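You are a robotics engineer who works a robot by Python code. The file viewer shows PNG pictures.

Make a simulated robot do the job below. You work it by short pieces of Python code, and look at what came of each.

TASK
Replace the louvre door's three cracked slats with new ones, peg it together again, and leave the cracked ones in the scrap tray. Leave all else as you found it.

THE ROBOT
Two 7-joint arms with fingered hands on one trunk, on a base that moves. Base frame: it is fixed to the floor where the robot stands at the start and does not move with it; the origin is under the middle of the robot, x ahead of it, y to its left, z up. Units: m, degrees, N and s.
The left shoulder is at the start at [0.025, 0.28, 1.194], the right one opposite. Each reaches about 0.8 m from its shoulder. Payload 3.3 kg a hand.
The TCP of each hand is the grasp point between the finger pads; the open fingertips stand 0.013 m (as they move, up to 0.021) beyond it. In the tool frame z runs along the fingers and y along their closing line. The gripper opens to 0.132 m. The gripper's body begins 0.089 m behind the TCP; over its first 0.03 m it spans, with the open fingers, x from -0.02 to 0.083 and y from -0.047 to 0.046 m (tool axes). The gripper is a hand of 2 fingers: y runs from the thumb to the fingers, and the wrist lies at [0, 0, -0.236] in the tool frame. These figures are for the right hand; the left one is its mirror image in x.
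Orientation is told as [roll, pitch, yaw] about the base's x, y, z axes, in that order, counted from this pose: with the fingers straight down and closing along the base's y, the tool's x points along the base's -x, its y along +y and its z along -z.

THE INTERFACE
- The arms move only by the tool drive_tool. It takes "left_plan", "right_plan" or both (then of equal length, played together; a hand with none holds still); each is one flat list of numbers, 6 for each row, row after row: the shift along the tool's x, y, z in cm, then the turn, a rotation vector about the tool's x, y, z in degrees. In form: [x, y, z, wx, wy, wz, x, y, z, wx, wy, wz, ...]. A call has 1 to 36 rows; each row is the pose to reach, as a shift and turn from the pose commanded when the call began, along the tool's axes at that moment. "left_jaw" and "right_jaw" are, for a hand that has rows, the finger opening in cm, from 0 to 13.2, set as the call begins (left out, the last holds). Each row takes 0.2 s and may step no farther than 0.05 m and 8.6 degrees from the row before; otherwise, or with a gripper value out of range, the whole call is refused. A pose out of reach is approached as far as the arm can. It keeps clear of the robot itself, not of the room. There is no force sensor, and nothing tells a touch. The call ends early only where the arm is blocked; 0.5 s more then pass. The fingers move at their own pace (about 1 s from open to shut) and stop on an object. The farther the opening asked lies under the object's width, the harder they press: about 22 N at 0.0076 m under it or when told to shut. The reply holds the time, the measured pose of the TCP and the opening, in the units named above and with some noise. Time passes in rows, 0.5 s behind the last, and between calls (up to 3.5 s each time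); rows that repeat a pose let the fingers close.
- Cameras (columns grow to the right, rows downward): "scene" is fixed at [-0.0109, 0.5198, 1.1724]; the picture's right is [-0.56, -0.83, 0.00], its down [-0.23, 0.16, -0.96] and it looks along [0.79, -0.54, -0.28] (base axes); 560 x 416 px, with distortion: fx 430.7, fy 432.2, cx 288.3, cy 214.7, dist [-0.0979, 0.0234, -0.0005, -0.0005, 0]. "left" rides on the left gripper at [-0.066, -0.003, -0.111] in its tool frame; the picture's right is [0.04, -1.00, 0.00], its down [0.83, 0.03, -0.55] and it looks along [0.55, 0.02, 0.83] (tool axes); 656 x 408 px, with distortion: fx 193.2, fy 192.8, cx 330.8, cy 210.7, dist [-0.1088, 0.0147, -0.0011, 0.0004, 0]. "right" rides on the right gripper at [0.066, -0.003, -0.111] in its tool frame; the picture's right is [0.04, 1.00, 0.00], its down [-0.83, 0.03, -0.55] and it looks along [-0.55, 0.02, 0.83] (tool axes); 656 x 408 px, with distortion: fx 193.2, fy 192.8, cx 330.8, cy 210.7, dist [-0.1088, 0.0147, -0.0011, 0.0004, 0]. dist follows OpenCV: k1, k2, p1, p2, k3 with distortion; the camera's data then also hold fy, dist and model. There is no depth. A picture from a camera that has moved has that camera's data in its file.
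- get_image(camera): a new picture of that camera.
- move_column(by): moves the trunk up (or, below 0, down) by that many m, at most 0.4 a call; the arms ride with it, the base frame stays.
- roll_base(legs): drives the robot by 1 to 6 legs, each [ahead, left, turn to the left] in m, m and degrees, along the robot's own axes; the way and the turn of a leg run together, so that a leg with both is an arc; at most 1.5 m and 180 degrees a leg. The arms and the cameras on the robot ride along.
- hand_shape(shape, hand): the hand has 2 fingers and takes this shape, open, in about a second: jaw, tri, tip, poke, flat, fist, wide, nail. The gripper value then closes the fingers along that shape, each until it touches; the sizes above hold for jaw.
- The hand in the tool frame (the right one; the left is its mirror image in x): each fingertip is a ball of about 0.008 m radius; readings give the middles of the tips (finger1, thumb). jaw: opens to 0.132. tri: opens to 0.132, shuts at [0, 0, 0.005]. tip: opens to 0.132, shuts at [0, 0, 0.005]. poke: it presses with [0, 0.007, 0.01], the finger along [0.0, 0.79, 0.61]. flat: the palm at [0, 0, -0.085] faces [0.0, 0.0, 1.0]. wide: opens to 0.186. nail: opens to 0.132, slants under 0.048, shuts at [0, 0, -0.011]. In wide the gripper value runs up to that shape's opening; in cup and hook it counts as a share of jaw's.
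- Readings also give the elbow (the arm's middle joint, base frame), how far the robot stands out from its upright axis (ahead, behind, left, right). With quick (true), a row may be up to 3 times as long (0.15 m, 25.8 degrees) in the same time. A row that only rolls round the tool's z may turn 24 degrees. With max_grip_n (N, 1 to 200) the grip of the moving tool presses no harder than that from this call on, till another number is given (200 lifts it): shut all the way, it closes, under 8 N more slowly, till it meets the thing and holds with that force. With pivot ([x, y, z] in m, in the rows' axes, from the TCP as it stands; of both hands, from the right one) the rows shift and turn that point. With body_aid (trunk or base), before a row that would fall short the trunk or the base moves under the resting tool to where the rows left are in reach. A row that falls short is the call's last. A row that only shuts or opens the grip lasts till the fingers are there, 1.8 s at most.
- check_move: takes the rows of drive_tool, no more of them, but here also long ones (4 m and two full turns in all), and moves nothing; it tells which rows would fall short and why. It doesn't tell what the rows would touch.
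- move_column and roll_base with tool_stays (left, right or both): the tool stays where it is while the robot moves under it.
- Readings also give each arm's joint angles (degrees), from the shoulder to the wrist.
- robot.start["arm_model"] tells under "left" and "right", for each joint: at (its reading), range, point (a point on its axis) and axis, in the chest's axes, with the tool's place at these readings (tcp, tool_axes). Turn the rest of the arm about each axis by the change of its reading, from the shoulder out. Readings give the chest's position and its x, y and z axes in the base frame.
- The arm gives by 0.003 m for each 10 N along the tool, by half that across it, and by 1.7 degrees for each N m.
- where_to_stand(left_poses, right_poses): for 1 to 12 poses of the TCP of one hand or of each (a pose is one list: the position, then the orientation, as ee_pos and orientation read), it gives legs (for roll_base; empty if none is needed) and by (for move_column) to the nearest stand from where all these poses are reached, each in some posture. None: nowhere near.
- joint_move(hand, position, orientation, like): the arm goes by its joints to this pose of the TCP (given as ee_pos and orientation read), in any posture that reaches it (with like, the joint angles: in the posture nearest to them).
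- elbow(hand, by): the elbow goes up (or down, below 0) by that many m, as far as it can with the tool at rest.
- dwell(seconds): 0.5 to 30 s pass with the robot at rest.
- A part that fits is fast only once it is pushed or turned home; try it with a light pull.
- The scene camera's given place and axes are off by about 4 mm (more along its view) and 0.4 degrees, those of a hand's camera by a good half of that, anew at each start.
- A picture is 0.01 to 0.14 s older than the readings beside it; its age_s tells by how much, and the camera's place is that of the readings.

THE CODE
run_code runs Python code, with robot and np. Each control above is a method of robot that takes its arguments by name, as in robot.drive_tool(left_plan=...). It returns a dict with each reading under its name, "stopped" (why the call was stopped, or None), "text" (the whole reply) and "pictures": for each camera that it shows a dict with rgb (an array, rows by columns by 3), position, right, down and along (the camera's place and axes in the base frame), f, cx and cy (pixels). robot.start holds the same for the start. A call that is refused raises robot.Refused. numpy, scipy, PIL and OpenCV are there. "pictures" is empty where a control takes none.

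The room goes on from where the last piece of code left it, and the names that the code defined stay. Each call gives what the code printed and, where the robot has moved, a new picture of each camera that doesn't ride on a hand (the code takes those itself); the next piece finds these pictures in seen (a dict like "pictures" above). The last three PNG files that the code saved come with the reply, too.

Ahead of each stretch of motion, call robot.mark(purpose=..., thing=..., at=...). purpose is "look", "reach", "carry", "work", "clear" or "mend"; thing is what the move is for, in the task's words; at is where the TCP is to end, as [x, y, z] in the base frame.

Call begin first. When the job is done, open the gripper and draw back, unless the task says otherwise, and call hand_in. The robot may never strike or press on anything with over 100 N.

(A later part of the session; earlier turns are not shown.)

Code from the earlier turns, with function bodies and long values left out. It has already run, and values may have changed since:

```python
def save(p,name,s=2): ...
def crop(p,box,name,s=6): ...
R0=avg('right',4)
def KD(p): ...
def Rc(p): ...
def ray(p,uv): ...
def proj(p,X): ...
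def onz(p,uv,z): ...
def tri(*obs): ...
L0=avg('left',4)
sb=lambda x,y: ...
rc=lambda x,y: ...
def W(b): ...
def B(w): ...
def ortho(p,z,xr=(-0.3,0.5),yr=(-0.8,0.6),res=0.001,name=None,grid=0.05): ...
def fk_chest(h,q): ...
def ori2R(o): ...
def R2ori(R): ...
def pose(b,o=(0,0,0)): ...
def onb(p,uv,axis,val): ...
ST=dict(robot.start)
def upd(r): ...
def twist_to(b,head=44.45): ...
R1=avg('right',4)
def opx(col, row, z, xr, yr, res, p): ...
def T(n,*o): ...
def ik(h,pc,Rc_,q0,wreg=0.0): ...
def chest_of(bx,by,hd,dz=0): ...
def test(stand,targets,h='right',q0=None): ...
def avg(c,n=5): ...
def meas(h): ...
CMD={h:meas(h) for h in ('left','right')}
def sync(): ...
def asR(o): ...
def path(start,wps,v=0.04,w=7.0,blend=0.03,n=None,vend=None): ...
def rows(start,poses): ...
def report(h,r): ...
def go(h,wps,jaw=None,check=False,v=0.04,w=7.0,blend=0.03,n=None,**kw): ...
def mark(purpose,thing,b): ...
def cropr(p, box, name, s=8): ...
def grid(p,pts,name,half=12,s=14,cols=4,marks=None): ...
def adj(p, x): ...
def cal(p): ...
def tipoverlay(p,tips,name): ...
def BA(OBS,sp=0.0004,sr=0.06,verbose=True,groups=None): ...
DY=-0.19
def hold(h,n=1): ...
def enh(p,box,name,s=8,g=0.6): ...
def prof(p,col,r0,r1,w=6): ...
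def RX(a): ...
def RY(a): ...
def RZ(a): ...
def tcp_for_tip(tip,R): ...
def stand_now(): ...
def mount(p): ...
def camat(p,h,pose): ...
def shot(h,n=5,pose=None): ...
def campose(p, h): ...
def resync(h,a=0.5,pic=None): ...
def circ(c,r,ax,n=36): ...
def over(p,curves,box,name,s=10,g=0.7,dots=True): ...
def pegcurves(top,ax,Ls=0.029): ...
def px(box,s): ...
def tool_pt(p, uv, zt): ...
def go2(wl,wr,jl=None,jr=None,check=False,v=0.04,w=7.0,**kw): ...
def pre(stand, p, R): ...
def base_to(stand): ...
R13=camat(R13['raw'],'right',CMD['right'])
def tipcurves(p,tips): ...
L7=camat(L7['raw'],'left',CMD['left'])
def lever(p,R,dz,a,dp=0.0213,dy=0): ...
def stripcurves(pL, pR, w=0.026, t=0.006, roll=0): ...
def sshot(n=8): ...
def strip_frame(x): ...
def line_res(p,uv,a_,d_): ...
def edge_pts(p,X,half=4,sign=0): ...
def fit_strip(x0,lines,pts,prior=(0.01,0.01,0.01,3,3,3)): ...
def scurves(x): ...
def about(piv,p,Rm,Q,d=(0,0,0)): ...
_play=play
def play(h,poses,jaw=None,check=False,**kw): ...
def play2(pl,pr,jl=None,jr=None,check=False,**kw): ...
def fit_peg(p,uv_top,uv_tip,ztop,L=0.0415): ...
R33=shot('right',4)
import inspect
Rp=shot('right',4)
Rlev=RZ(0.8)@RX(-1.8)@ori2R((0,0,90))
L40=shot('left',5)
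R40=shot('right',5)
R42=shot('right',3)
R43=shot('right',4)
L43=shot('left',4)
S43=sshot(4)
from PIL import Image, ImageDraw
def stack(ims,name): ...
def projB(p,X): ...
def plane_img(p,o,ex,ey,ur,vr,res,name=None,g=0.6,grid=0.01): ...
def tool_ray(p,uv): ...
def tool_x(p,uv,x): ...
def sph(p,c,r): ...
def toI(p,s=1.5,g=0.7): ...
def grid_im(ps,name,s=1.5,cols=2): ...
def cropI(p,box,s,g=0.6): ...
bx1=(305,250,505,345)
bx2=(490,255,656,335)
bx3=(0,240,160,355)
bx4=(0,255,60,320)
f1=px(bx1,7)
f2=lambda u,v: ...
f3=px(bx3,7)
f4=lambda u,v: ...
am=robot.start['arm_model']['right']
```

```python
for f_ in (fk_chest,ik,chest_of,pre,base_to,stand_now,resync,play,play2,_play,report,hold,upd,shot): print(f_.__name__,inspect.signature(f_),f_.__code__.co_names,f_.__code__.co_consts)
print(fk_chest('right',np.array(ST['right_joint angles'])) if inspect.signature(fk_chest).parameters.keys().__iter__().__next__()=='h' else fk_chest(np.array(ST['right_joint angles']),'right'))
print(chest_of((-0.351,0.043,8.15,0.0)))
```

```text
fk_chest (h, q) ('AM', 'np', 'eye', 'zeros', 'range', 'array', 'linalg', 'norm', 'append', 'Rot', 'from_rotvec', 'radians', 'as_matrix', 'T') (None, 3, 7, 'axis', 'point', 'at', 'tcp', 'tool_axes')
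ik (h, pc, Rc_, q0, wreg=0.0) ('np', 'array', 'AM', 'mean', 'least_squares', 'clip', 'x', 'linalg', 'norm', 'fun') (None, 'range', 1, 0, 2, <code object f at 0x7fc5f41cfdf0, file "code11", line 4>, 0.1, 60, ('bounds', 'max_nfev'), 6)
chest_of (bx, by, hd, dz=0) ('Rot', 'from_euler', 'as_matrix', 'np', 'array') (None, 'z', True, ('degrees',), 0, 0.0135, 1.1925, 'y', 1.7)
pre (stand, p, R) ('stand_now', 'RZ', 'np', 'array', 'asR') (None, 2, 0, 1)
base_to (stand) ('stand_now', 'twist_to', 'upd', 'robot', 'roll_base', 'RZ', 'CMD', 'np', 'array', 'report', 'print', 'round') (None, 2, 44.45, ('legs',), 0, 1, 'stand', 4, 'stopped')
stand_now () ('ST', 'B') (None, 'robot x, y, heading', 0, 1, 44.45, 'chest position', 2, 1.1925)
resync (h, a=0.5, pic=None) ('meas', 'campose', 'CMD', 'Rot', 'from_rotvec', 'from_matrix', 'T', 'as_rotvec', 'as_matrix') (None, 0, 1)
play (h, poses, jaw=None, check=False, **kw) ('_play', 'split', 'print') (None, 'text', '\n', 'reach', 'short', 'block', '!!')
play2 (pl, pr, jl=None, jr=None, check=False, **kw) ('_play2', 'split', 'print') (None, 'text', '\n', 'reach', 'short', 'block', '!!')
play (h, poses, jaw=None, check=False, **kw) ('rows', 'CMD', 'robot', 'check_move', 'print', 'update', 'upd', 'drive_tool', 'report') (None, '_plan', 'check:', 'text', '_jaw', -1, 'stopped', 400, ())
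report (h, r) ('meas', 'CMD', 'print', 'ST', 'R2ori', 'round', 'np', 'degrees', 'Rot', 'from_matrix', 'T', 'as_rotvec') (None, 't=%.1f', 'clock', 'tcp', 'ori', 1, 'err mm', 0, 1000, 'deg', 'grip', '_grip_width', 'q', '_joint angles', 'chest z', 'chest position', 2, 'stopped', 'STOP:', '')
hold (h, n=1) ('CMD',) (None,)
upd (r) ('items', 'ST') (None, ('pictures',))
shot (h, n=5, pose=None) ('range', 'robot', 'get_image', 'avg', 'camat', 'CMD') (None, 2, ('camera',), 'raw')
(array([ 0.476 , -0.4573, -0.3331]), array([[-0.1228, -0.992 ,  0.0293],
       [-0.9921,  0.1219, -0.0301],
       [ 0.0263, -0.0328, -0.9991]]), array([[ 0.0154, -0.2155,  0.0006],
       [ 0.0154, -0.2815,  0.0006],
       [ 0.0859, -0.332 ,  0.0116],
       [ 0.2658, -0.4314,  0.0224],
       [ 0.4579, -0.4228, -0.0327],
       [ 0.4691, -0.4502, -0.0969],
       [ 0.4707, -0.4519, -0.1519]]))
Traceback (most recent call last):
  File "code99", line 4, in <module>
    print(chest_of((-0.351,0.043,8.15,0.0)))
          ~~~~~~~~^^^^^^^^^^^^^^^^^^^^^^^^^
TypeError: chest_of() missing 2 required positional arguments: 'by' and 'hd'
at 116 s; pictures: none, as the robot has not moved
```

```python
from scipy.optimize import least_squares
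from scipy.spatial.transform import Rotation as Rot
import time
print(chest_of(-0.351,0.043,8.15))
def rodr(a,t):
    K=np.array([[0,-a[2],a[1]],[a[2],0,-a[0]],[-a[1],a[0],0]]); return np.eye(3)+np.sin(t)*K+(1-np.cos(t))*K@K
AMx={}
for h in ('left','right'):
    m=robot.start['arm_model'][h]; ax=np.array(m['axis']); ax/=np.linalg.norm(ax,axis=1)[:,None]
    AMx[h]=(np.array(m['at']),np.array(m['range']),np.array(m['point']),ax,np.array(m['tcp']),np.array(m['tool_axes']).T)
def fk2(h,q):
    at,rg,pt,ax,tc,ta=AMx[h]; Rm=np.eye(3); t=np.zeros(3); P=[];A=[]
    for i in range(7):
        P.append(Rm@pt[i]+t); A.append(Rm@ax[i])
        Ri=rodr(ax[i],np.radians(q[i]-at[i])); t=t+Rm@(pt[i]-Ri@pt[i]); Rm=Rm@Ri
    return Rm@tc+t,Rm@ta,np.array(P),np.array(A)
def ik2(h,pc,Rc_,q0,marg=15,it=80):
    rg=AMx[h][1]; q=np.array(q0,float)
    for k in range(it):
        p,Rm,P,A=fk2(h,q)
        e=np.r_[pc-p,0.3*Rot.from_matrix(Rc_@Rm.T).as_rotvec()]
        J=np.vstack([np.cross(A,p-P).T,0.3*A.T])
        lo=np.clip(rg[:,0]+marg-q,0,None); hi=np.clip(q-(rg[:,1]-marg),0,None)
        act=((lo>0)|(hi>0)).astype(float); w=0.02
        Hh=J.T@J+np.diag(act*w*w+1e-5*(1+50*(k<10)))
        g=J.T@e+w*w*np.radians(lo-hi)
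        dq=np.degrees(np.linalg.solve(Hh,g)); m=np.abs(dq).max()
        if m>15: dq*=15/m
        q=np.clip(q+dq,rg[:,0],rg[:,1])
        if m<0.05: break
    p,Rm,P,A=fk2(h,q)
    err=np.linalg.norm(np.r_[pc-p,0.3*Rot.from_matrix(Rc_@Rm.T).as_rotvec()])
    return q,err,np.minimum(q-rg[:,0],rg[:,1]-q).min(),P
def ev(stand,tg,h='right',q0=None,verb=True):
    c,C=chest_of(*stand); out=[]
    q=np.array(ST[h+'_joint angles'] if q0 is None else q0)
    for n,b,R in tg:
        R=asR(R); q,err,mg,P=ik2(h,C.T@(np.array(b)-c),C.T@R,q)
        out.append((n,err,mg,q))
        if verb: print('  %-8s err %.1f marg %.0f'%(n,err*1000,mg),np.round(q).astype(int),'elbow',np.round(c+C@P[3],2),'wrist',np.round(c+C@P[5],2))
    return out
SL={k:0.087-0.030*(k-3) for k in range(1,12)}
def tg_slot(k,bx=-0.003): 
    y=SL[k]; return [('s%d g'%k,(bx,y,0.86),(18,0,0)),('s%d o'%k,(bx,y-0.027,0.888),(40,0,0))]
def tg_tray(phi,yaw=90,x=0.385): return [('tray%d'%phi,(x,0.31,0.86),RY(-phi)@ori2R((0,0,yaw)))]
for st in [(-0.351,0.043,8.15),(-0.37,0.23,30),(-0.35,0.25,20),(-0.35,0.3,15),(-0.35,0.32,25)]:
    print(st); ev(st,tg_slot(10)+tg_slot(6)+tg_slot(3)+tg_tray(45)+tg_tray(35)+tg_tray(25))
```

```text
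(array([-0.3376,  0.0449,  1.1925]), array([[ 0.9895, -0.1418,  0.0294],
       [ 0.1417,  0.9899,  0.0042],
       [-0.0297,  0.    ,  0.9996]]))
(-0.351, 0.043, 8.15)
  s10 g    err 0.0 marg 16 [ 86  51 -93 125 -68  -5  80] elbow [-0.05 -0.41  1.17] wrist [-0.   -0.2   1.08]
  s10 o    err 0.0 marg 21 [ 77  75 -90 123 -47  12  56] elbow [-0.14 -0.49  1.17] wrist [-0.   -0.3   1.07]
  s6 g     err 0.0 marg 15 [ 86  27 -93 115 -69  -8  94] elbow [ 0.   -0.3   1.16] wrist [-0.   -0.08  1.08]
  s6 o     err 0.0 marg 20 [ 73  53 -84 124 -50  -3  72] elbow [-0.06 -0.42  1.13] wrist [-0.   -0.18  1.07]
  s3 g     err 0.0 marg 15 [ 86   9 -93  99 -69  -8  96] elbow [ 0.01 -0.21  1.16] wrist [-0.    0.01  1.08]
  s3 o     err 0.0 marg 27 [ 75  34 -85 117 -51 -11  81] elbow [-0.02 -0.34  1.12] wrist [-0.   -0.09  1.07]
  tray45   err 438.5 marg 0 [  92  -20 -147   17   -6   34   63] elbow [-0.03 -0.08  1.17] wrist [0.19 0.06 1.12]
  tray35   err 403.4 marg 0 [  93  -20 -147   17   -2   41   59] elbow [-0.03 -0.08  1.17] wrist [0.19 0.07 1.14]
  tray25   err 372.7 marg 0 [  93  -20 -147   17    0   47   55] elbow [-0.03 -0.08  1.18] wrist [0.19 0.07 1.14]
(-0.37, 0.23, 30)
  s10 g    err 0.0 marg 15 [ 88 122 -99 125 -69  10  33] elbow [-0.19 -0.29  1.2 ] wrist [-0.   -0.2   1.08]
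  s10 o    err 0.0 marg 15 [  87  124 -103  100  -69   39    7] elbow [-0.2  -0.29  1.2 ] wrist [-0.   -0.3   1.07]
  s6 g     err 0.5 marg 3 [  97  104 -108  141  -67   -3   65] elbow [-0.1  -0.27  1.18] wrist [-0.   -0.08  1.08]
  s6 o     err 0.0 marg 18 [  98  124 -108  126  -60   23   34] elbow [-0.2  -0.29  1.17] wrist [-0.   -0.18  1.07]
  s3 g     err 3.4 marg 0 [ 115   77 -132  144  -56  -13   89] elbow [ 0.01 -0.2   1.21] wrist [-0.    0.01  1.08]
  s3 o     err 0.4 marg 6 [ 119  117 -125  138  -60    8   53] elbow [-0.15 -0.28  1.13] wrist [-0.   -0.09  1.07]
  tray45   err 6.2 marg 0 [  78   -9 -132    2  -46    0  -28] elbow [-0.    0.19  1.11] wrist [0.21 0.31 1.03]
  tray35   err 42.0 marg 2 [  83   -6 -145    8  -46   22  -15] elbow [0.02 0.18 1.12] wrist [0.23 0.29 1.05]
  tray25   err 206.8 marg 0 [  86   -5 -147    6  -29   53    7] elbow [0.02 0.18 1.14] wrist [0.25 0.31 1.1 ]
(-0.35, 0.25, 20)
  s10 g    err 0.0 marg 15 [ 86 107 -97 122 -69  10  34] elbow [-0.19 -0.29  1.19] wrist [-0.   -0.2   1.08]
  s10 o    err 0.0 marg 16 [  85  111 -100   97  -68   40    9] elbow [-0.2 -0.3  1.2] wrist [-0.   -0.3   1.07]
  s6 g     err 0.3 marg 7 [  92   90 -103  137  -65   -2   65] elbow [-0.1  -0.27  1.19] wrist [-0.   -0.08  1.08]
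  s6 o     err 0.0 marg 21 [  91  109 -106  123  -53   24   37] elbow [-0.19 -0.3   1.18] wrist [-0.   -0.18  1.07]
  s3 g     err 0.4 marg 5 [  93   68 -106  139  -62  -10   87] elbow [-0.01 -0.2   1.19] wrist [-0.    0.01  1.08]
  s3 o     err 0.2 marg 10 [  88   96 -107  134  -42   10   55] elbow [-0.13 -0.28  1.18] wrist [-0.   -0.09  1.07]
  tray45   err 23.2 marg 4 [  79  -16 -134    6  -44    0  -28] elbow [-0.01  0.18  1.11] wrist [0.2  0.29 1.03]
  tray35   err 151.7 marg 0 [  83  -17 -147    7  -37   34   -1] elbow [-0.01  0.18  1.13] wrist [0.21 0.3  1.07]
  tray25   err 264.0 marg 0 [  87  -13 -147    4  -16   58   19] elbow [0.01 0.16 1.15] wrist [0.24 0.29 1.12]
(-0.35, 0.3, 15)
  s10 g    err 0.0 marg 15 [ 74 101 -86 109 -69  15  24] elbow [-0.2  -0.25  1.2 ] wrist [-0.   -0.2   1.08]
  s10 o    err 0.0 marg 15 [ 56  99 -78  81 -69  49  -1] elbow [-0.18 -0.25  1.21] wrist [-0.   -0.3   1.07]
  s6 g     err 0.0 marg 16 [ 68  89 -78 128 -67   4  53] elbow [-0.14 -0.24  1.19] wrist [-0.   -0.08  1.08]
  s6 o     err 0.0 marg 32 [ 64 102 -84 112 -49  33  31] elbow [-0.2  -0.25  1.21] wrist [-0.   -0.18  1.07]
  s3 g     err 0.2 marg 10 [ 78  72 -86 134 -69  -4  74] elbow [-0.07 -0.19  1.17] wrist [-0.    0.01  1.08]
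  s3 o     err 0.0 marg 18 [ 68  94 -86 126 -45  18  47] elbow [-0.17 -0.24  1.19] wrist [-0.   -0.09  1.07]
  tray45   err 12.3 marg 12 [  67  -11  -36   15    7  -46 -137] elbow [-0.01  0.17  1.1 ] wrist [0.22 0.3  1.03]
  tray35   err 66.7 marg 11 [  69  -11  -23   13    6  -58 -147] elbow [-0.    0.17  1.11] wrist [0.23 0.29 1.04]
  tray25   err 102.1 marg 10 [  72   -8  -19   12   -7  -69 -141] elbow [0.01 0.16 1.12] wrist [0.24 0.28 1.06]
(-0.35, 0.32, 25)
  s10 g    err 0.0 marg 15 [ 81 120 -96 109 -69  18  14] elbow [-0.2  -0.21  1.21] wrist [-0.   -0.2   1.08]
  s10 o    err 0.0 marg 15 [ 67 112 -99  76 -69  55 -12] elbow [-0.16 -0.21  1.22] wrist [-0.   -0.3   1.07]
  s6 g     err 0.1 marg 12 [ 87 112 -99 132 -66   5  44] elbow [-0.16 -0.21  1.19] wrist [-0.   -0.08  1.08]
  s6 o     err 0.0 marg 22 [  87  121 -103  111  -62   35   18] elbow [-0.21 -0.22  1.2 ] wrist [-0.   -0.18  1.07]
  s3 g     err 0.5 marg 2 [  91   95 -103  142  -64   -5   69] elbow [-0.08 -0.19  1.19] wrist [-0.    0.01  1.08]
  s3 o     err 0.0 marg 15 [  91  117 -107  129  -52   22   38] elbow [-0.19 -0.21  1.19] wrist [-0.   -0.09  1.07]
  tray45   err 0.0 marg 28 [  89   15 -119   53  -47  -26  -25] elbow [0.08 0.15 1.17] wrist [0.22 0.31 1.03]
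  tray35   err 0.0 marg 30 [  89    9 -117   35  -52   -9  -33] elbow [0.07 0.18 1.17] wrist [0.25 0.31 1.05]
  tray25   err 21.3 marg 1 [  84   -5 -145    3  -50   33  -29] elbow [0.03 0.23 1.13] wrist [0.27 0.31 1.08]
at 116 s; pictures: none, as the robot has not moved
```

```python
res=[]
t0=time.time()
for bx_ in (-0.34,-0.37,-0.40):
  for by_ in (0.30,0.34,0.38,0.42):
    for hd in (5,12,19,26):
        st=(bx_,by_,hd)
        o1=ev(st,tg_slot(3)+tg_slot(6)+tg_slot(10),q0=[80,80,-90,130,-65,0,60],verb=False)
        o2=ev(st,tg_tray(40)+tg_tray(30),q0=[89,15,-119,53,-47,-26,-25],verb=False)
        sc=lambda o:[ (m if e<0.0008 else -e*1000) for n,e,m,q in o]
        res.append((min(sc(o1)+sc(o2)[:1]),st,np.round(sc(o1)+sc(o2)).astype(int)))
res.sort(key=lambda x:-x[0])
for x in res[:16]: print(x)
print(time.time()-t0)
```

```text
(np.float64(17.72105928044158), (-0.4, 0.38, 26), array([ 18,  32,  21,  23,  20,  29,  26, -17]))
(np.float64(16.20446400141374), (-0.37, 0.42, 26), array([17, 28, 22, 21, 22, 16, 25, 26]))
(np.float64(15.267024533056187), (-0.4, 0.42, 26), array([20, 27, 20, 17, 17, 15, 25, -2]))
(np.float64(14.99648506748592), (-0.37, 0.38, 19), array([ 16,  32,  17,  20,  15,  36,  26, -22]))
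(np.float64(14.996236857571603), (-0.37, 0.42, 19), array([ 18,  26,  16,  15,  15,  24,  26, -13]))
(np.float64(14.989609599307414), (-0.34, 0.42, 12), array([ 16,  25,  15,  15,  15,  15,  27, -17]))
(np.float64(14.526438063834604), (-0.34, 0.38, 12), array([ 15,  30,  15,  17,  15,  29,  15, -50]))
(np.float64(14.339427795814146), (-0.34, 0.42, 19), array([14, 28, 19, 17, 15, 27, 27, 27]))
(np.float64(11.092510067613773), (-0.37, 0.38, 26), array([11, 29, 24, 26, 24, 28, 27, 26]))
(np.float64(10.82295613933033), (-0.34, 0.42, 26), array([11, 24, 24, 24, 25, 18, 26, 27]))
(np.float64(9.340952134307202), (-0.34, 0.38, 19), array([ 9, 26, 20, 23, 18, 23, 28, 19]))
(np.float64(6.93128025259756), (-0.37, 0.34, 26), array([ 7, 21, 18, 29, 26, 23, 28, -3]))
(np.float64(5.722245703276144), (-0.34, 0.34, 19), array([  6,  19,  16,  29,  19,  15,  28, -15]))
(np.float64(5.052069339827284), (-0.34, 0.38, 26), array([ 5, 24, 20, 26, 26, 27, 28, 29]))
(np.float64(4.215705425148883), (-0.37, 0.3, 26), array([  4,  15,  12,  29,  27,  28,  22, -27]))
(np.float64(0.5635042531230567), (-0.34, 0.34, 26), array([ 1, 16, 12, 24, 24, 27, 29, 29]))
7.28001594543457
at 116 s; pictures: none, as the robot has not moved
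```

```python
print('right leg foot',onb(S43,np.array([578,775])/2,2,0.0))
print('dustpan',onb(Rp,np.array([1025,590])/2,2,0.02))
a=plane_img(R1,(0,0,0),(0,1,0),(1,0,0),(1.3,-0.5),(0.2,-1.3),0.002,grid=0.1)
b=plane_img(R33,(0,0,0),(0,1,0),(1,0,0),(1.3,-0.5),(0.2,-1.3),0.002,grid=0.1)
c=plane_img(R0,(0,0,0),(0,1,0),(1,0,0),(1.3,-0.5),(0.2,-1.3),0.002,grid=0.1)
d_=plane_img(L0,(0,0,0),(0,1,0),(1,0,0),(1.3,-0.5),(0.2,-1.3),0.002,grid=0.1)
STC=(-0.362,0.41,26)
I=Image.new('RGB',(1800,1500))
for k,im in enumerate((a,b,c,d_)):
    dr=ImageDraw.Draw(im)
    for st,col in ((STC,(255,0,0)),((-0.351,0.043,8.15),(0,255,0))):
        P=[np.array([st[0],st[1],0])+RZ(st[2])@np.array(v) for v in ((0.26,0.24,0),(0.26,-0.24,0),(-0.3,-0.24,0),(-0.3,0.24,0),(0.26,0.24,0))]
        dr.line([((1.3-p[1])/0.002,(0.2-p[0])/0.002) for p in P],fill=col,width=2)
    I.paste(im,((k%2)*900,(k//2)*750))
I.save('a.png')
```

```text
right leg foot [ 0.0095 -0.6852  0.    ]
dustpan [-2.1731  1.5715  0.02  ]
at 116 s; pictures: a.png
```

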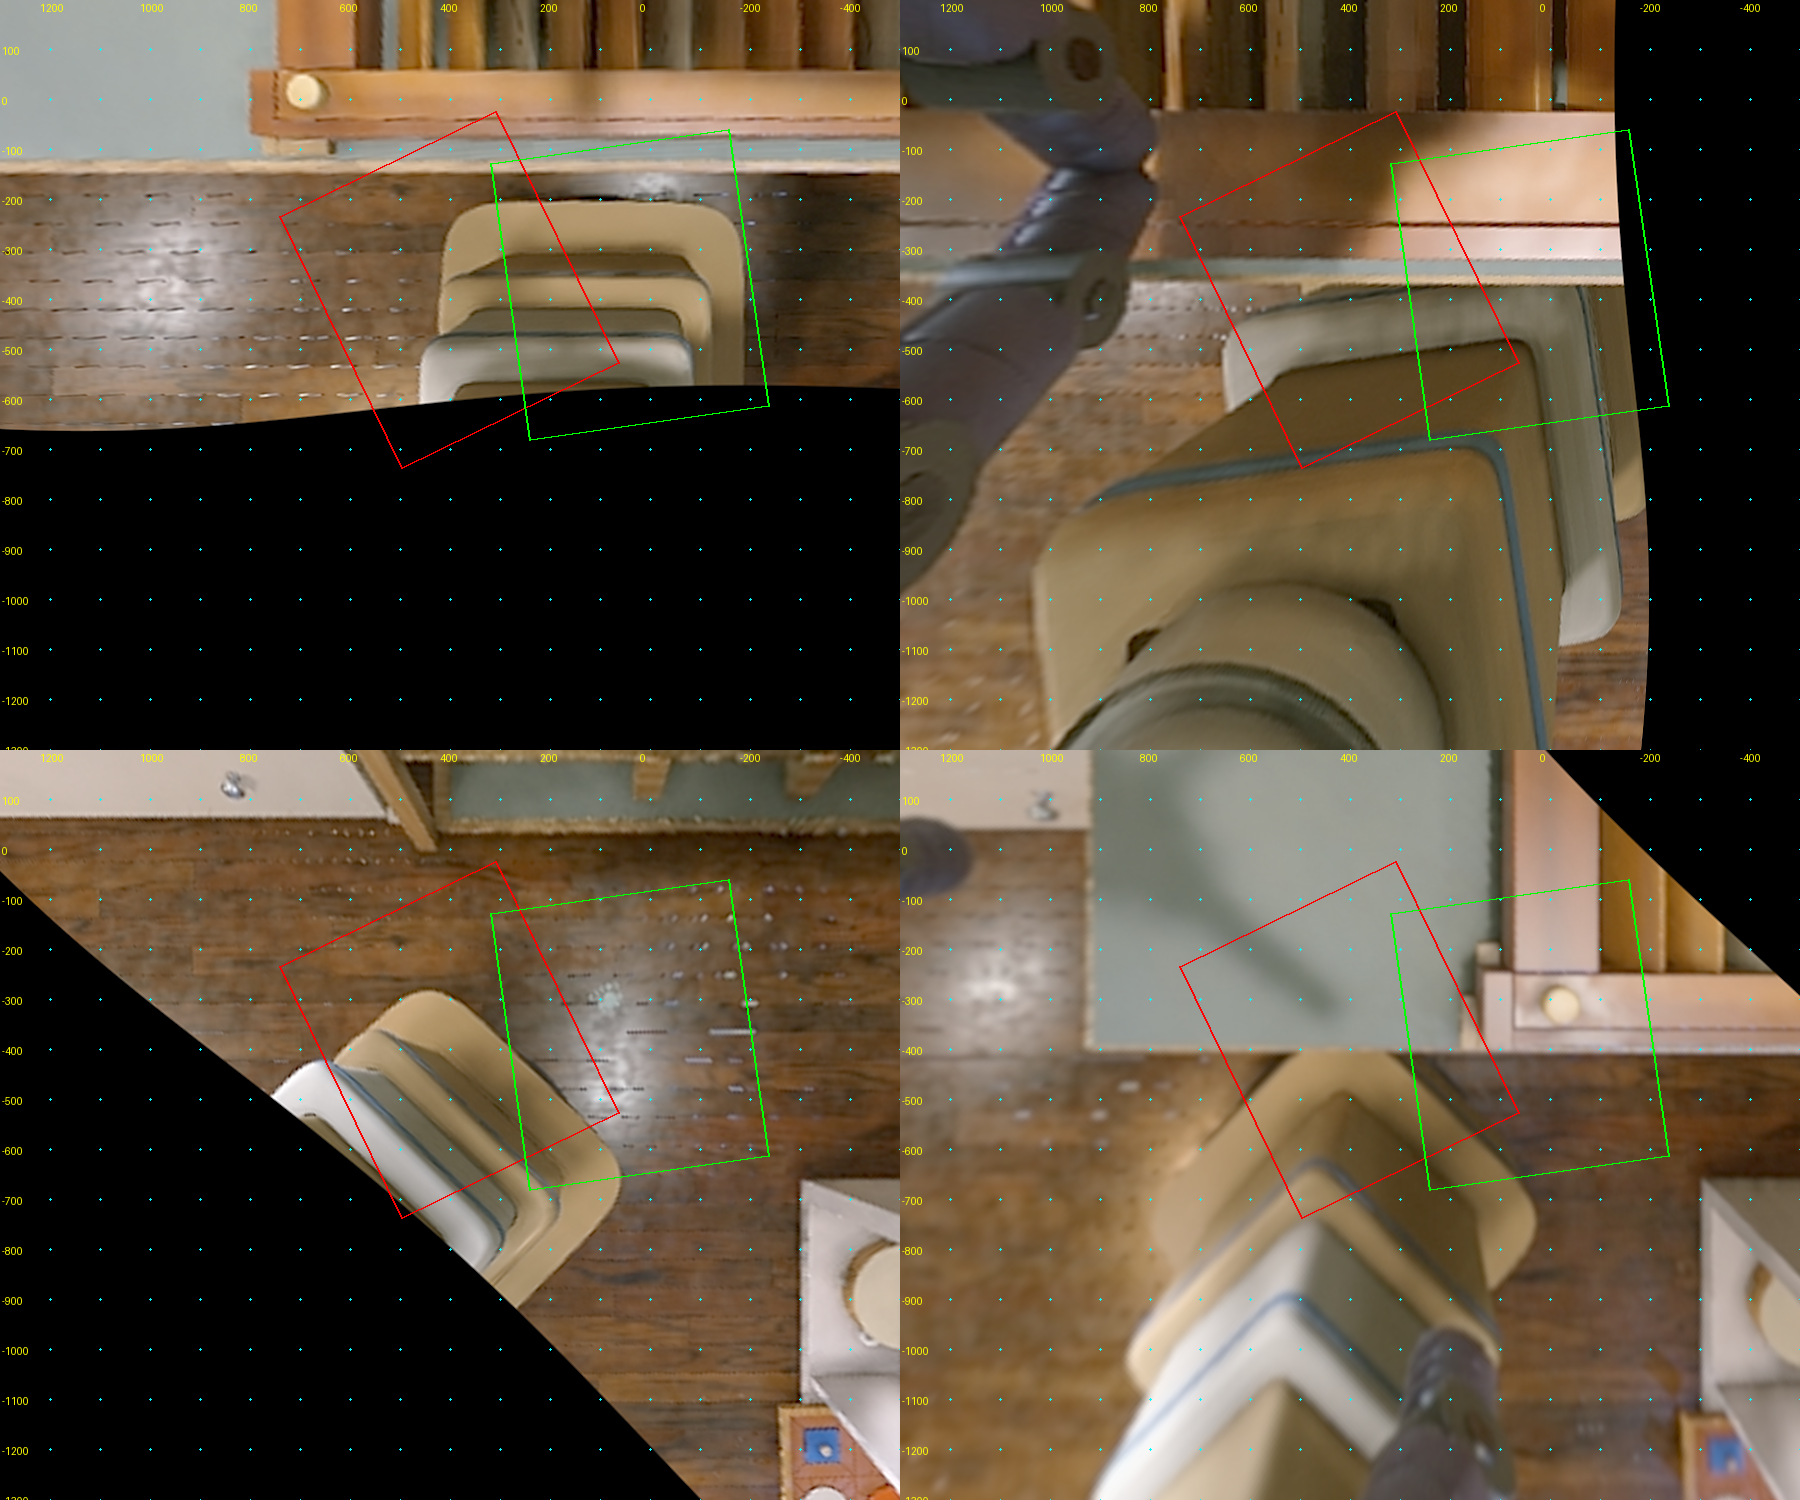

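```python
Dv=np.array([0,-1,1])/np.sqrt(2); Nv=np.array([0,1,1])/np.sqrt(2)
def RSL(tau): return RZ(DY)@ori2R((tau,0,0))
def corner(k,bx=-0.003): return np.array([bx,-0.0035-0.030*(k-6)-0.0037+np.radians(DY)*(bx+0.003),0.8595])
def thumb_pose(k,s,t,tau,g,bx=-0.003):
    R=RSL(tau); b=corner(k,bx)+s*Dv+t*Nv
    return b-R@np.array([0,-(0.009+g/2),0.0045]),R
hv=thumb_pose(6,0.027,-0.0082,19,0.0095); print(hv[0],thumb_pose(6,-0.002,-0.0082,19,0.0095)[0])
trav=pre(STC,np.array([-0.003,-0.045,0.935]),RSL(19)); print(trav[0],R2ori(trav[1]))
p0=CMD['right'][0]
up=(p0+np.array([-0.003,0,0.045]),Rlev)
pr1=path(CMD['right'],[up],n=2)
pr2=path(up,[(np.array([0.16,-0.37,0.935]),None),trav],v=0.04,w=7.5)
print(len(pr2))
for p,R in pr2: print(np.round(p,3),np.round(R2ori(R),0))
play('right',pr1+pr2,check=True)
```

```text
[-0.003  -0.0206  0.8815] [-0.003 -0.     0.861]
[-0.1491 -0.5002  0.935 ] [ 19.     0.   -18.04]
18
[ 0.175 -0.355  0.908] [ 0.  2. 91.]
[ 0.162 -0.367  0.926] [ 0.  2. 91.]
[ 0.141 -0.378  0.934] [ 1.  1. 83.]
[ 0.118 -0.388  0.935] [ 2. -1. 76.]
[ 0.098 -0.396  0.935] [ 3. -2. 69.]
[ 0.077 -0.405  0.935] [ 4. -2. 62.]
[ 0.057 -0.414  0.935] [ 5. -3. 55.]
[ 0.036 -0.422  0.935] [ 7. -4. 47.]
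[ 0.015 -0.431  0.935] [ 8. -4. 40.]
[-0.005 -0.44   0.935] [10. -4. 33.]
[-0.026 -0.448  0.935] [11. -4. 25.]
[-0.046 -0.457  0.935] [13. -4. 18.]
[-0.067 -0.466  0.935] [14. -3. 11.]
[-0.087 -0.474  0.935] [16. -3.  4.]
[-0.108 -0.483  0.935] [17. -2. -4.]
[-0.129 -0.492  0.935] [ 18.  -1. -11.]
[-0.143 -0.498  0.935] [ 19.  -0. -16.]
[-0.149 -0.5    0.935] [ 19.   0. -18.]
check: right hand would fall short: row 12, 13, 14, 15, 16, 17, 18, 19, 20 (row 12: joint 3, 5 at its end (1 is at the shoulder); short by 0.019 m and 6.0 degrees; another posture of the arm reaches the last pose; with body_aid the robot looks for a place from which the rows are in reach)
right fingertips at the last pose, as now bent (base frame): [[0.957, -0.272, 0.94], [0.981, -0.32, 0.922]]
at 116 s; pictures: scene
```

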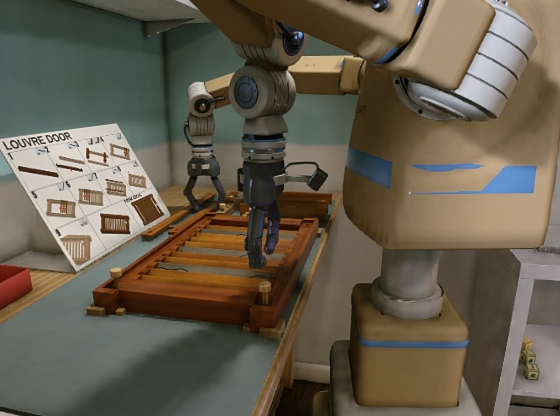

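```python
def evp(poses,stand=None,h='right',q0=None,every=1):
    st=stand_now()[:3] if stand is None else stand
    c,C=chest_of(*st); q=np.array(ST[h+'_joint angles'] if q0 is None else q0)
    for i,(p,R) in enumerate(poses):
        q,err,mg,P=ik2(h,C.T@(p-c),C.T@R,q)
        if i%every==0 or i==len(poses)-1: print(i+1,np.round(p,3),'err %.1f mg %.0f'%(err*1000,mg),np.round(q).astype(int),'el',np.round(c+C@P[3],2))
    return q
evp(pr1+pr2,every=2)
def chk(h,poses):
    t=robot.check_move(**{h+'_plan':rows(CMD[h],poses)})['text'].split('\n')[0]; return t
Rmid=ori2R((10,0,45))
for nm,wps in {'A':[(np.array([0.15,-0.35,0.91]),None),(np.array([-0.02,-0.36,0.915]),ori2R((19,0,0))),(trav[0]-np.array([0,0,0.015]),trav[1])],
               'B':[(np.array([0.14,-0.35,0.91]),ori2R((0,0,75))),(np.array([0.0,-0.33,0.915]),ori2R((15,0,20))),(trav[0]-np.array([0,0,0.015]),trav[1])],
               'C':[(np.array([0.14,-0.36,0.905]),ori2R((0,0,75))),(np.array([-0.05,-0.40,0.905]),ori2R((19,0,0))),(trav[0]-np.array([0,0,0.02]),trav[1])]}.items():
    pp=path(up,wps,v=0.04,w=7.5); print(nm,len(pp),chk('right',pr1+pp))
```

```text
1 [ 0.186 -0.347  0.87 ] err 0.0 mg 15 [ 103   36 -129   55  -69   24  -63] el [-0.02 -0.35  1.22]
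3 [ 0.175 -0.355  0.908] err 0.1 mg 13 [ 111   39 -133   62  -71   26  -61] el [-0.03 -0.36  1.26]
5 [ 0.141 -0.378  0.934] err 0.1 mg 10 [ 120   47 -135   72  -74   25  -54] el [-0.06 -0.4   1.28]
7 [ 0.098 -0.396  0.935] err 0.2 mg 8 [ 125   56 -136   82  -76   23  -41] el [-0.09 -0.44  1.27]
9 [ 0.057 -0.414  0.935] err 0.3 mg 4 [ 132   67 -138   89  -80   21  -29] el [-0.13 -0.47  1.26]
11 [ 0.015 -0.431  0.935] err 28.8 mg 0 [ 140   78 -138   94  -84   18  -20] el [-0.17 -0.5   1.24]
13 [-0.026 -0.448  0.935] err 0.0 mg 15 [  5 110 -18 103 -69  28  -5] el [-0.22 -0.5   1.28]
15 [-0.067 -0.466  0.935] err 0.0 mg 19 [ 28 114 -44 107 -65  30   4] el [-0.27 -0.51  1.29]
17 [-0.108 -0.483  0.935] err 0.0 mg 26 [ 39 121 -61 109 -58  33  13] el [-0.31 -0.5   1.3 ]
19 [-0.143 -0.498  0.935] err 0.0 mg 20 [ 45 127 -72 109 -55  35  18] el [-0.35 -0.49  1.31]
20 [-0.149 -0.5    0.935] err 0.0 mg 19 [ 46 128 -74 109 -54  35  19] el [-0.35 -0.49  1.31]
A 20 right hand would fall short: row 16, 17, 18, 19, 20, 21, 22 (row 16: joint 5 at its end (1 is at the shoulder); short by 0.007 m and 3.0 degrees; another posture of the arm reaches the last pose; with body_aid the robot looks for a place from which the rows are in reach)
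B 17 right hand would fall short: row 14, 15, 16, 17, 18, 19 (row 14: joint 3, 5 at its end (1 is at the shoulder); short by 0.019 m and 3.0 degrees; another posture of the arm reaches the last pose; with body_aid the robot looks for a place from which the rows are in reach)
C 18 right hand would fall short: row 14, 15, 16, 17, 18, 19, 20 (row 14: joint 3, 5 at its end (1 is at the shoulder); short by 0.008 m and 3.0 degrees; another posture of the arm reaches the last pose; with body_aid the robot looks for a place from which the rows are in reach)
at 116 s; pictures: scene
```

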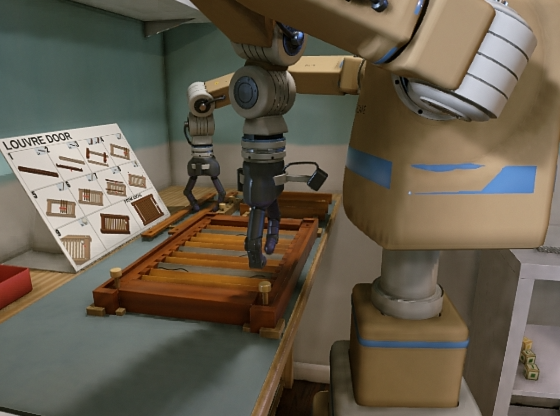

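```python
rg_save=AMx['right'][1].copy()
AMx['right'][1][1,1]=90
def tg_slot(k,bx=-0.003,tau2=40): 
    y=SL[k]; return [('s%d g'%k,(bx,y+0.003,0.861),(19,0,0)),('s%d o'%k,(bx,y-0.027,0.888),(tau2,0,0)),('s%d u'%k,(bx,y-0.02,0.93),(tau2-5,0,0))]
def tg_tray(phi,yaw=90,x=0.403): return [('trayup',(x-0.04,0.31,0.92),RY(-phi)@ori2R((0,0,yaw))),('tray%d'%phi,(x,0.31,0.852),RY(-phi)@ori2R((0,0,yaw)))]
res=[];t0=time.time()
for dz in (0.05,0.09,0.13):
 for bx_ in (-0.33,-0.36):
  for by_ in (0.33,0.37,0.41):
    for hd in (12,19,26,33):
        st=(bx_,by_,hd,dz)
        o1=ev(st,tg_slot(3)+tg_slot(6)+tg_slot(10,0.032,35),q0=[60,60,-80,130,-65,0,60],verb=False)
        o2=ev(st,tg_tray(38),q0=[80,15,-110,53,-47,-26,-25],verb=False)
        sc=lambda o:[ (m if e<0.0008 else -e*1000) for n,e,m,q in o]
        res.append((round(min(sc(o1)+sc(o2)),1),st,np.round(sc(o1)+sc(o2)).astype(int)))
AMx['right'][1][:]=rg_save
res.sort(key=lambda x:-x[0])
for x in res[:16]: print(x)
print(time.time()-t0)
```

```text
(np.float64(-56.0), (-0.33, 0.37, 12, 0.13), array([ 16,  15,  15,  18,  15,  14,  15,  23,  10,  -1, -56]))
(np.float64(-61.8), (-0.36, 0.41, 12, 0.09), array([ 11,  15,  12,  13,  10, -11,  15,  15, -22,  15, -62]))
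(np.float64(-72.6), (-0.33, 0.37, 12, 0.09), array([ 12,   1, -28,   2, -12, -73,  10,  15,   7,  23, -42]))
(np.float64(-81.5), (-0.33, 0.33, 19, 0.05), array([ 10,  17,  12,  12,   8,   1,   5,   1, -82,  29,  14]))
(np.float64(-90.6), (-0.36, 0.41, 19, 0.13), array([  4,  -6, -83, -17,   1, -91,  14,  -7,  15,  31, -37]))
(np.float64(-93.8), (-0.33, 0.33, 12, 0.05), array([ 16,  -4, -16,   2, -57, -90,   0,   5,  -4,  15, -94]))
(np.float64(-95.6), (-0.36, 0.41, 12, 0.13), array([ 15,  15,  15,  16,  15,  10,  15, -14,  12, -11, -96]))
(np.float64(-110.1), (-0.36, 0.41, 12, 0.05), array([  12,   -9,  -90,    9,    5, -110,   10,    4,  -42,   27,  -49]))
(np.float64(-112.2), (-0.33, 0.41, 12, 0.13), array([  11,    5,  -14,    4,   14,   11,   15,   15,   15,   29, -112]))
(np.float64(-118.5), (-0.33, 0.41, 12, 0.05), array([  12,   15,   11,   11,    7,   -4,  -33, -118, -114,   35,  -16]))
(np.float64(-118.9), (-0.33, 0.41, 12, 0.09), array([  15,   15,   14,   14,   10,    9,  -64, -119, -110,   33,  -28]))
(np.float64(-131.3), (-0.33, 0.33, 19, 0.13), array([  12,    1,  -53,    1,  -39, -131,  -19,    2,  -85,   26, -103]))
(np.float64(-137.0), (-0.36, 0.41, 19, 0.09), array([  -5,  -71, -134,  -76,  -56, -137,    1,   15,   -1,   33,  -23]))
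(np.float64(-137.9), (-0.33, 0.41, 19, 0.13), array([   2,  -37, -124,  -54,  -28, -138,    1,   17,   13,   31,  -14]))
(np.float64(-138.5), (-0.36, 0.33, 19, 0.09), array([  11,  -25,  -65,  -16,  -73, -139,  -29,    7, -118,   15,  -56]))
(np.float64(-141.3), (-0.33, 0.37, 19, 0.13), array([   6,  -21,  -94,  -30,  -40, -141,  -13,   15,    6,   33,  -53]))
40.51230764389038
at 116 s; pictures: none, as the robot has not moved
```

```python
def RT(phi,yaw=90): return RY(-phi)@ori2R((0,0,yaw))
def cyc(k,bx=-0.003,tau2=40,phi=36,first=False):
    y=SL[k]
    s=[] if first else [(np.array([0.17,(0.2+y)/2+0.02,0.94]),RY(-15)@ori2R((10,0,45)))]
    s+=[(np.array([bx,y-0.03,0.9]),RSL(19)),(np.array([bx,y+0.003,0.861]),RSL(19)),(np.array([bx,y-0.027,0.888]),RSL(tau2)),(np.array([bx+0.01,y-0.015,0.925]),RSL(tau2-10)),
       (np.array([0.17,(0.25+y)/2+0.03,0.945]),RY(-15)@ori2R((10,0,45))),(np.array([0.365,0.31,0.915]),RT(phi)),(np.array([0.403,0.31,0.852]),RT(phi)),(np.array([0.36,0.31,0.915]),RT(phi))]
    return s
def mapto(st,dz,ps): 
    out=[]
    for p,R in ps:
        a,b=pre(st,p,R); out.append((a-np.array([0,0,dz]),b))
    return out
def trial(st,dz):
    Tp=mapto(st,dz,[(np.array([-0.003,-0.045,0.935]),RSL(19))])
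    out=[]
    for k,bx,t2 in ((3,-0.003,40),(10,0.032,35)):
        ps=Tp+mapto(st,dz,cyc(6,first=True)+cyc(k,bx,t2))
        t=chk('right',ps); out.append(t[:170].replace('right hand would fall short: ','').replace('(1 is at the shoulder)',''))
    return out
for st in [(-0.362,0.41,26),(-0.34,0.42,19),(-0.34,0.40,22),(-0.33,0.44,15)]:
    for dz in (0.05,0.09):
        print(st,dz,trial(st,dz))
```

```text
(-0.362, 0.41, 26) 0.05 ['every row is in reach', 'row 14, 15, 16, 17, 18 (row 14: joint 3, 5 at its end ; short by 0.01 m and 3.0 degrees; another posture of the arm rea']
(-0.362, 0.41, 26) 0.09 ['every row is in reach', 'row 13 (row 13: joint 3 at its end ; short by 0.011 m and 4.0 degrees; another posture of the arm reaches the last pose']
(-0.34, 0.42, 19) 0.05 ['every row is in reach', 'row 14, 15, 16 (row 14: joint 3, 5 at its end ; short by 0.005 m and 1.0 degrees; another posture of the arm reaches th']
(-0.34, 0.42, 19) 0.09 ['row 8, 17 (row 8: joint 3 at its end ; short by 0.013 m and 0.0 degrees; another posture of the arm reaches the last po', 'row 8, 17 (row 8: joint 3 at its end ; short by 0.013 m and 0.0 degrees; another posture of the arm reaches the last po']
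(-0.34, 0.4, 22) 0.05 ['every row is in reach', 'row 14, 15, 16, 17, 18 (row 14: joint 3, 5 at its end ; short by 0.019 m and 5.0 degrees; another posture of the arm re']
(-0.34, 0.4, 22) 0.09 ['row 8 (row 8: the arm is stretched; short by 0.006 m and 0.0 degrees; another posture of the arm reaches the last pose; with body_aid the rob', 'row 8 (row 8: the arm is stretched; short by 0.006 m and 0.0 degrees; another posture of the arm reaches the last pose; with body_aid the rob']
(-0.33, 0.44, 15) 0.05 ['every row is in reach', 'row 14, 15, 16 (row 14: joint 3, 4 at its end ; short by 0.023 m and 7.0 degrees; another posture of the arm reaches th']
(-0.33, 0.44, 15) 0.09 ['row 8, 17 (row 8: the arm is stretched; short by 0.02 m and 0.0 degrees; another posture of the arm reaches the last pose; with body_aid the ', 'row 8, 17 (row 8: the arm is stretched; short by 0.02 m and 0.0 degrees; another posture of the arm reaches the last pose; with body_aid the ']
at 116 s; pictures: scene
```

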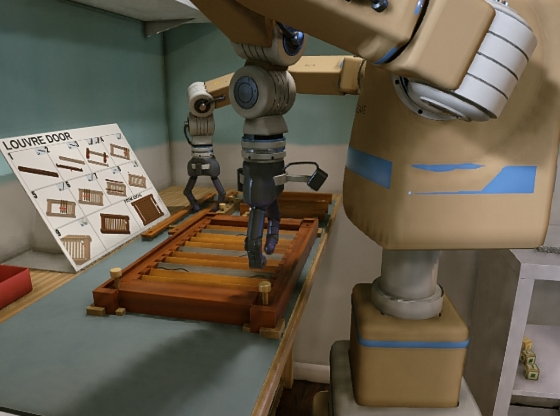

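```python
f=px((180,160,480,300),6)
pos,R=R42['tcp']
def cyl(p,y,z,w,r):
    pos,R=p['tcp']; return [circ(pos+R@np.array([x,y,z]),r,R[:,0]) for x in (w,-w)]
ims=[]
for w in (0.0085,0.0105,0.0125):
    cs=[]
    for uv,r_ in (((641,238),0.0083),((317,394),0.0098),((1205,240),0.0076),((1448,443),0.0088)):
        t=tool_x(R42,f(*uv),w); cs+=cyl(R42,t[1],t[2],w,r_*(0.066-w)/(0.066-0.0105))
    over(R42,cs,(205,180,450,270),'t.png',s=6,g=0.4); ims.append(Image.open('t.png').copy())
stack(ims,'a.png')
T('knob top',(L43,np.array([165,527])/2),(R43,np.array([1003,710])/2))
T('knob top',(L40,np.array([120,557])/2),(R40,np.array([983,671])/2))
```

```text
knob top [-0.0065 -0.191   0.8924] [[-1.7, -0.2], [-2.0, -0.3]]
knob top [-0.0049 -0.1966  0.8931] [[-1.7, -0.1], [-1.4, -0.2]]
at 116 s; pictures: t.png, a.png
```

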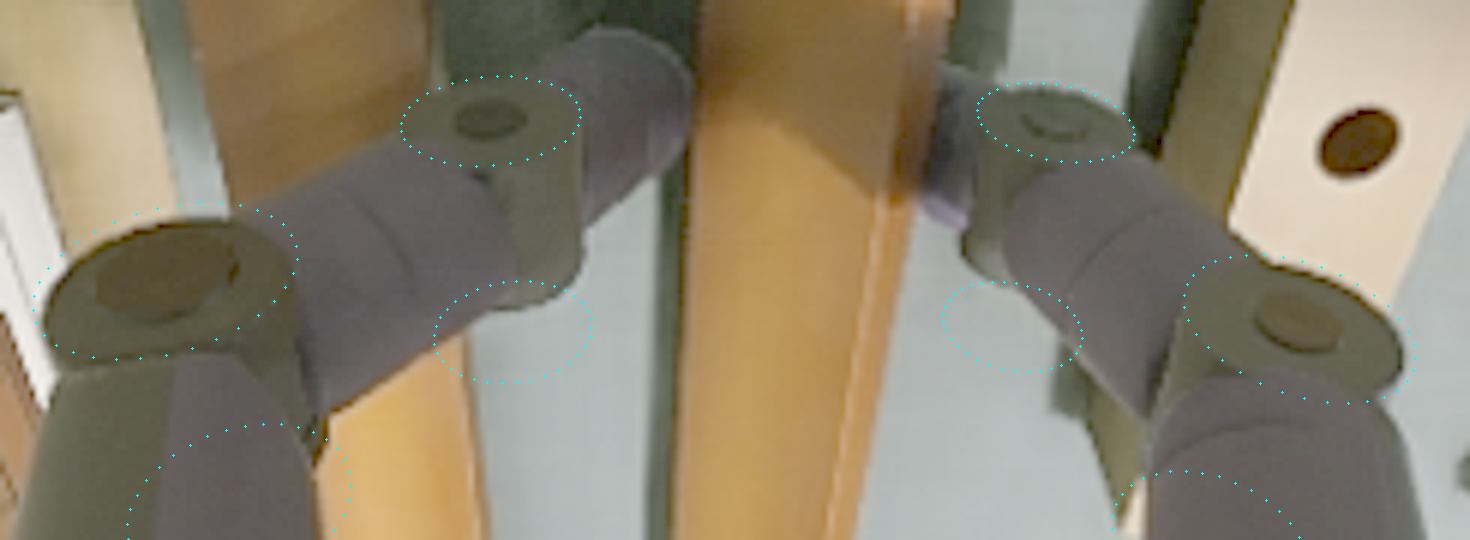

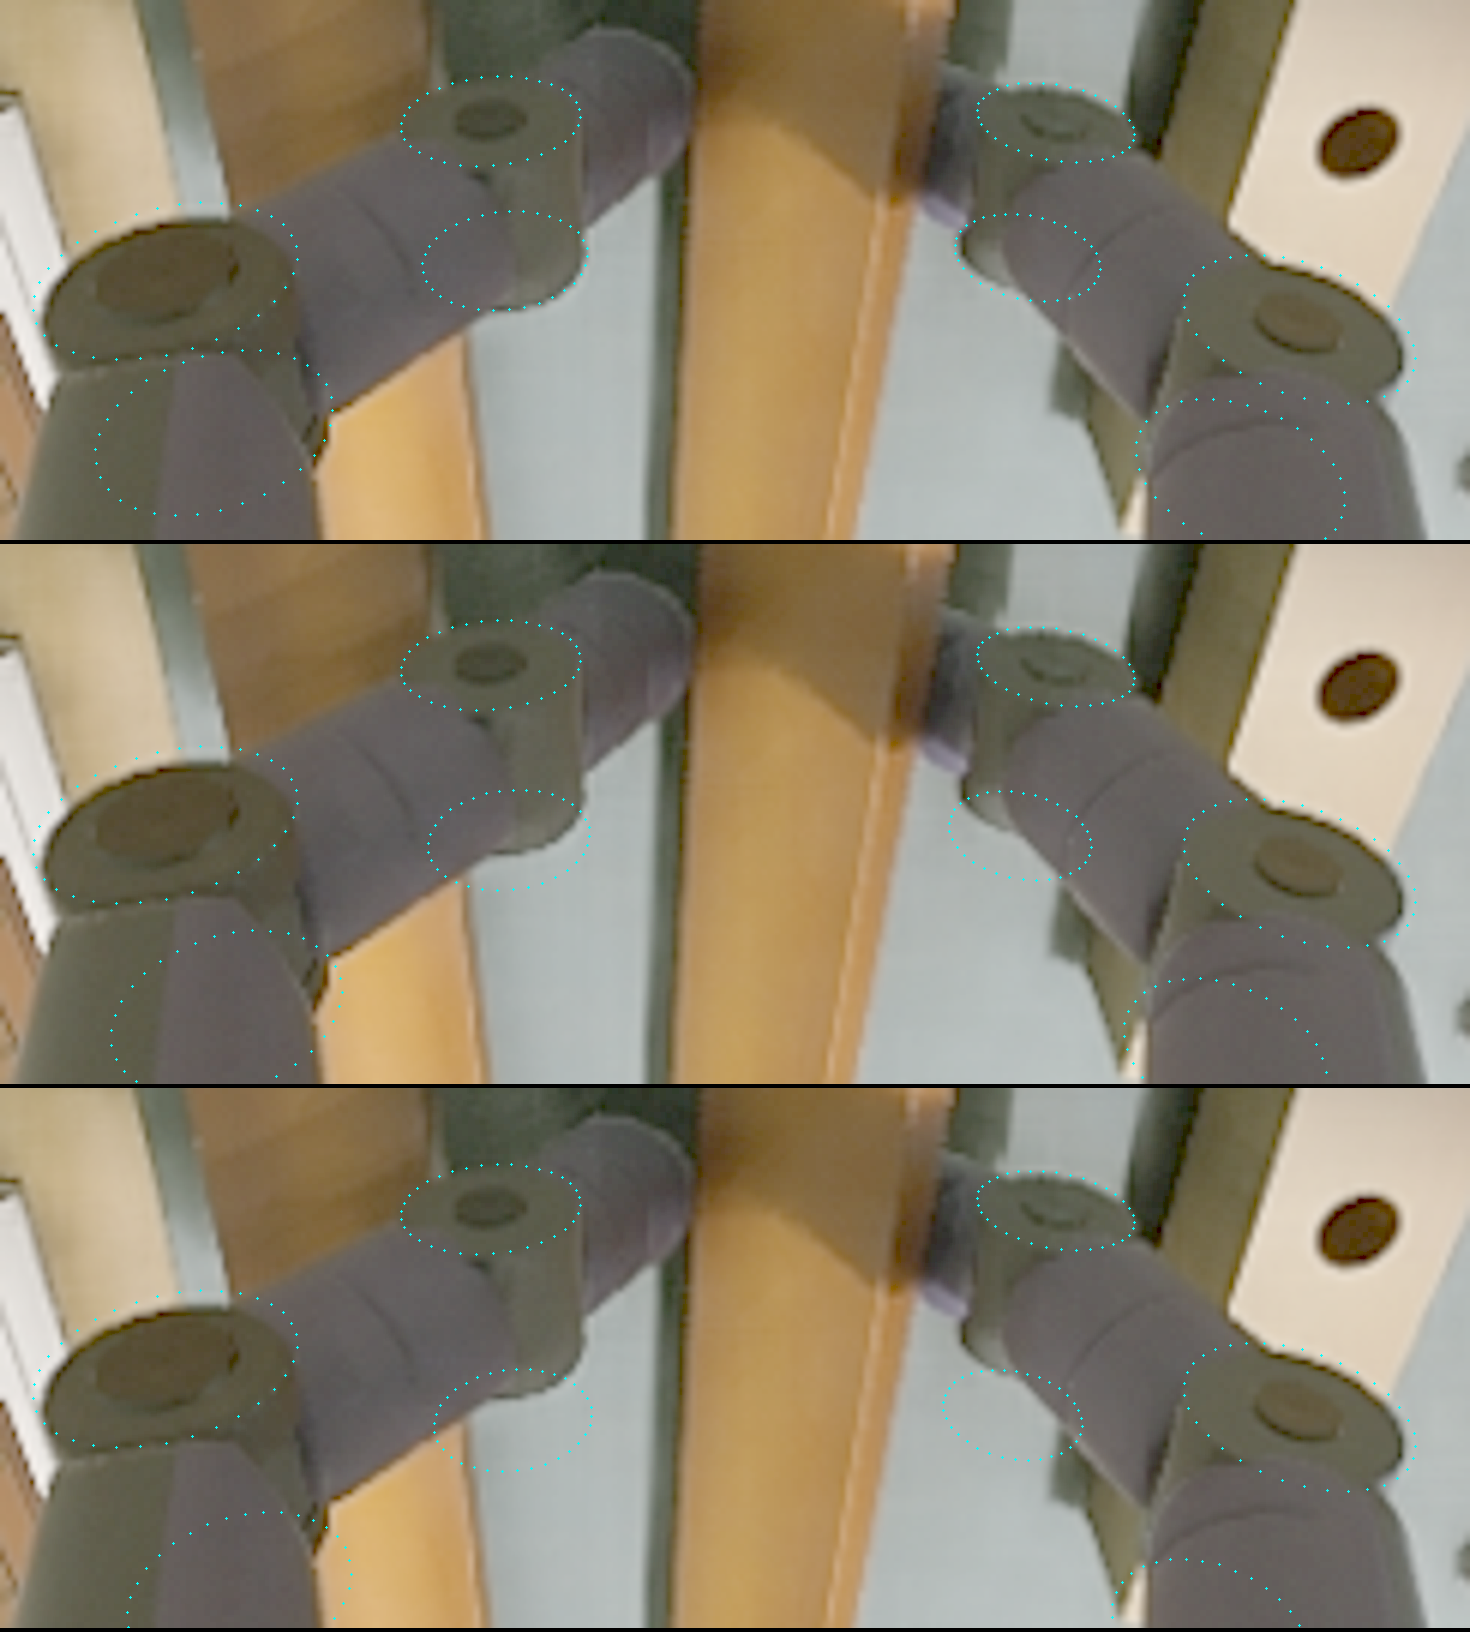

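```python
TAU=17; GO=0.0105
def grip_mid(k,bx,s=-0.001,tau=TAU):
    # mid point between the two balls when closed on the slat
    return corner(k,bx)+(s-0.0112*np.tan(np.radians(45-tau)))*Dv+0.0025*Nv
def mid_pose(M,tau): 
    R=RSL(tau); return M-R@np.array([0,-0.0005,0.0047]),R
def pull(k,bx,tab,off=np.zeros(3)):
    M=grip_mid(k,bx)+off
    return [mid_pose(M+u*1e-3*Dv+b*1e-3*Nv,tau) for u,tau,b in tab]
BX10=-0.034
hv=thumb_pose(10,0.027,-0.008,TAU,GO,BX10); gp=thumb_pose(10,-0.001,-0.008,TAU,GO,BX10)
print(hv[0],gp[0],mid_pose(grip_mid(10,BX10),TAU)[0])
pr2=path(up,[(np.array([0.155,-0.33,0.915]),None),(np.array([0.01,-0.17,0.92]),ori2R((14,0,10))),(np.array([BX10,-0.152,0.897]),hv[1]),hv],v=0.04,w=7.5)
print(len(pr2))
for p,R in pr2: print(np.round(p,3),np.round(R2ori(R),0))
TAB=[(4,17,0.5),(9,19,0.8),(14,22,1.1),(19,27,1.6),(24,31,2.2),(30,34,3),(37,35,3.5),(44,35,5)]
print(chk('right',pr1+pr2+[gp]+pull(10,BX10,TAB)))
```

```text
[-0.034  -0.1395  0.8814] [-0.034  -0.1197  0.8616] [-0.034  -0.1213  0.861 ]
16
[ 0.17  -0.339  0.904] [ 0.  2. 91.]
[ 0.156 -0.329  0.911] [ 0.  1. 88.]
[ 0.139 -0.312  0.915] [ 1.  1. 81.]
[ 0.125 -0.297  0.916] [ 2. -0. 74.]
[ 0.112 -0.283  0.916] [ 4. -1. 67.]
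[ 0.099 -0.269  0.917] [ 5. -1. 60.]
[ 0.087 -0.255  0.917] [ 6. -2. 53.]
[ 0.074 -0.241  0.918] [ 8. -2. 46.]
[ 0.061 -0.226  0.918] [ 9. -2. 39.]
[ 0.048 -0.212  0.919] [10. -2. 31.]
[ 0.036 -0.198  0.919] [12. -1. 24.]
[ 0.02  -0.182  0.919] [13. -1. 17.]
[ 0.002 -0.168  0.915] [14. -0. 10.]
[-0.022 -0.157  0.903] [16. -0.  3.]
[-0.034 -0.146  0.89 ] [17.  0. -0.]
[-0.034 -0.14   0.881] [17.  0. -0.]
every row is in reach
at 116 s; pictures: scene
```

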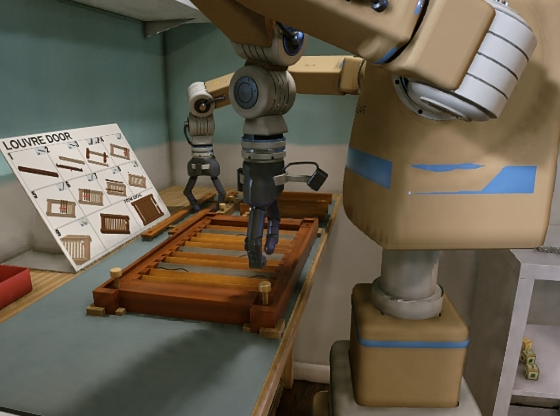

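```python
pr2=path(up,[(np.array([0.155,-0.33,0.918]),None),(np.array([0.03,-0.165,0.927]),ori2R((13,0,14))),(np.array([BX10+0.003,-0.142,0.908]),hv[1]),hv],v=0.04,w=7.5)
for p,R in pr2[-7:]: print(np.round(p,3),np.round(R2ori(R),0))
mark('clear','near strip on the rests',up[0])
r=play('right',pr1)
mark('reach','cracked slat 10',gp[0])
r=play('right',pr2,jaw=GO*100,max_grip_n=200)
print(r['right_fingertips'])
R44=shot('right',5); S44=sshot(4)
save(R44,'r.png',2)
def slatview(p,name,yr,xr=(0.12,-0.12),z=0.863,res=0.0002):
    return plane_img(p,(0,0,z),(0,1,0),(1,0,0),yr,xr,res,name,g=0.6)
slatview(R44,'a.png',(0.06,-0.24))
```

```text
[ 0.057 -0.201  0.925] [10. -1. 31.]
[ 0.044 -0.184  0.926] [11. -1. 23.]
[ 0.027 -0.168  0.925] [13. -0. 16.]
[ 0.007 -0.157  0.92 ] [14. -0.  9.]
[-0.024 -0.145  0.907] [16. -0.  2.]
[-0.033 -0.141  0.893] [17.  0. -0.]
[-0.034 -0.14   0.881] [17.  0. -0.]
t=117.3 right tcp [ 0.1864 -0.3444  0.8927] ori [-0.1  1.8 91.1] err mm [ 2.4  2.6 -0.3] deg [ 0.  -0.1  0.4] grip 0.0389 q [105.1, 36.8, -126.4, 56.3, -72.7, 22.8, -63.4] chest z 1.1967  
t=121.5 right tcp [-0.033  -0.137   0.8808] ori [16.9  0.1  0. ] err mm [ 1.   2.5 -0.6] deg [-0.1  0.1  0.2] grip 0.0112 q [98.6, 53.1, -106.4, 134.8, -62.4, -4.0, 87.5] chest z 1.1985  
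[[0.0002, 0.0128, 0.0043], [0.0001, -0.0141, 0.0058]]
at 122 s; pictures: scene, r.png, a.png
```

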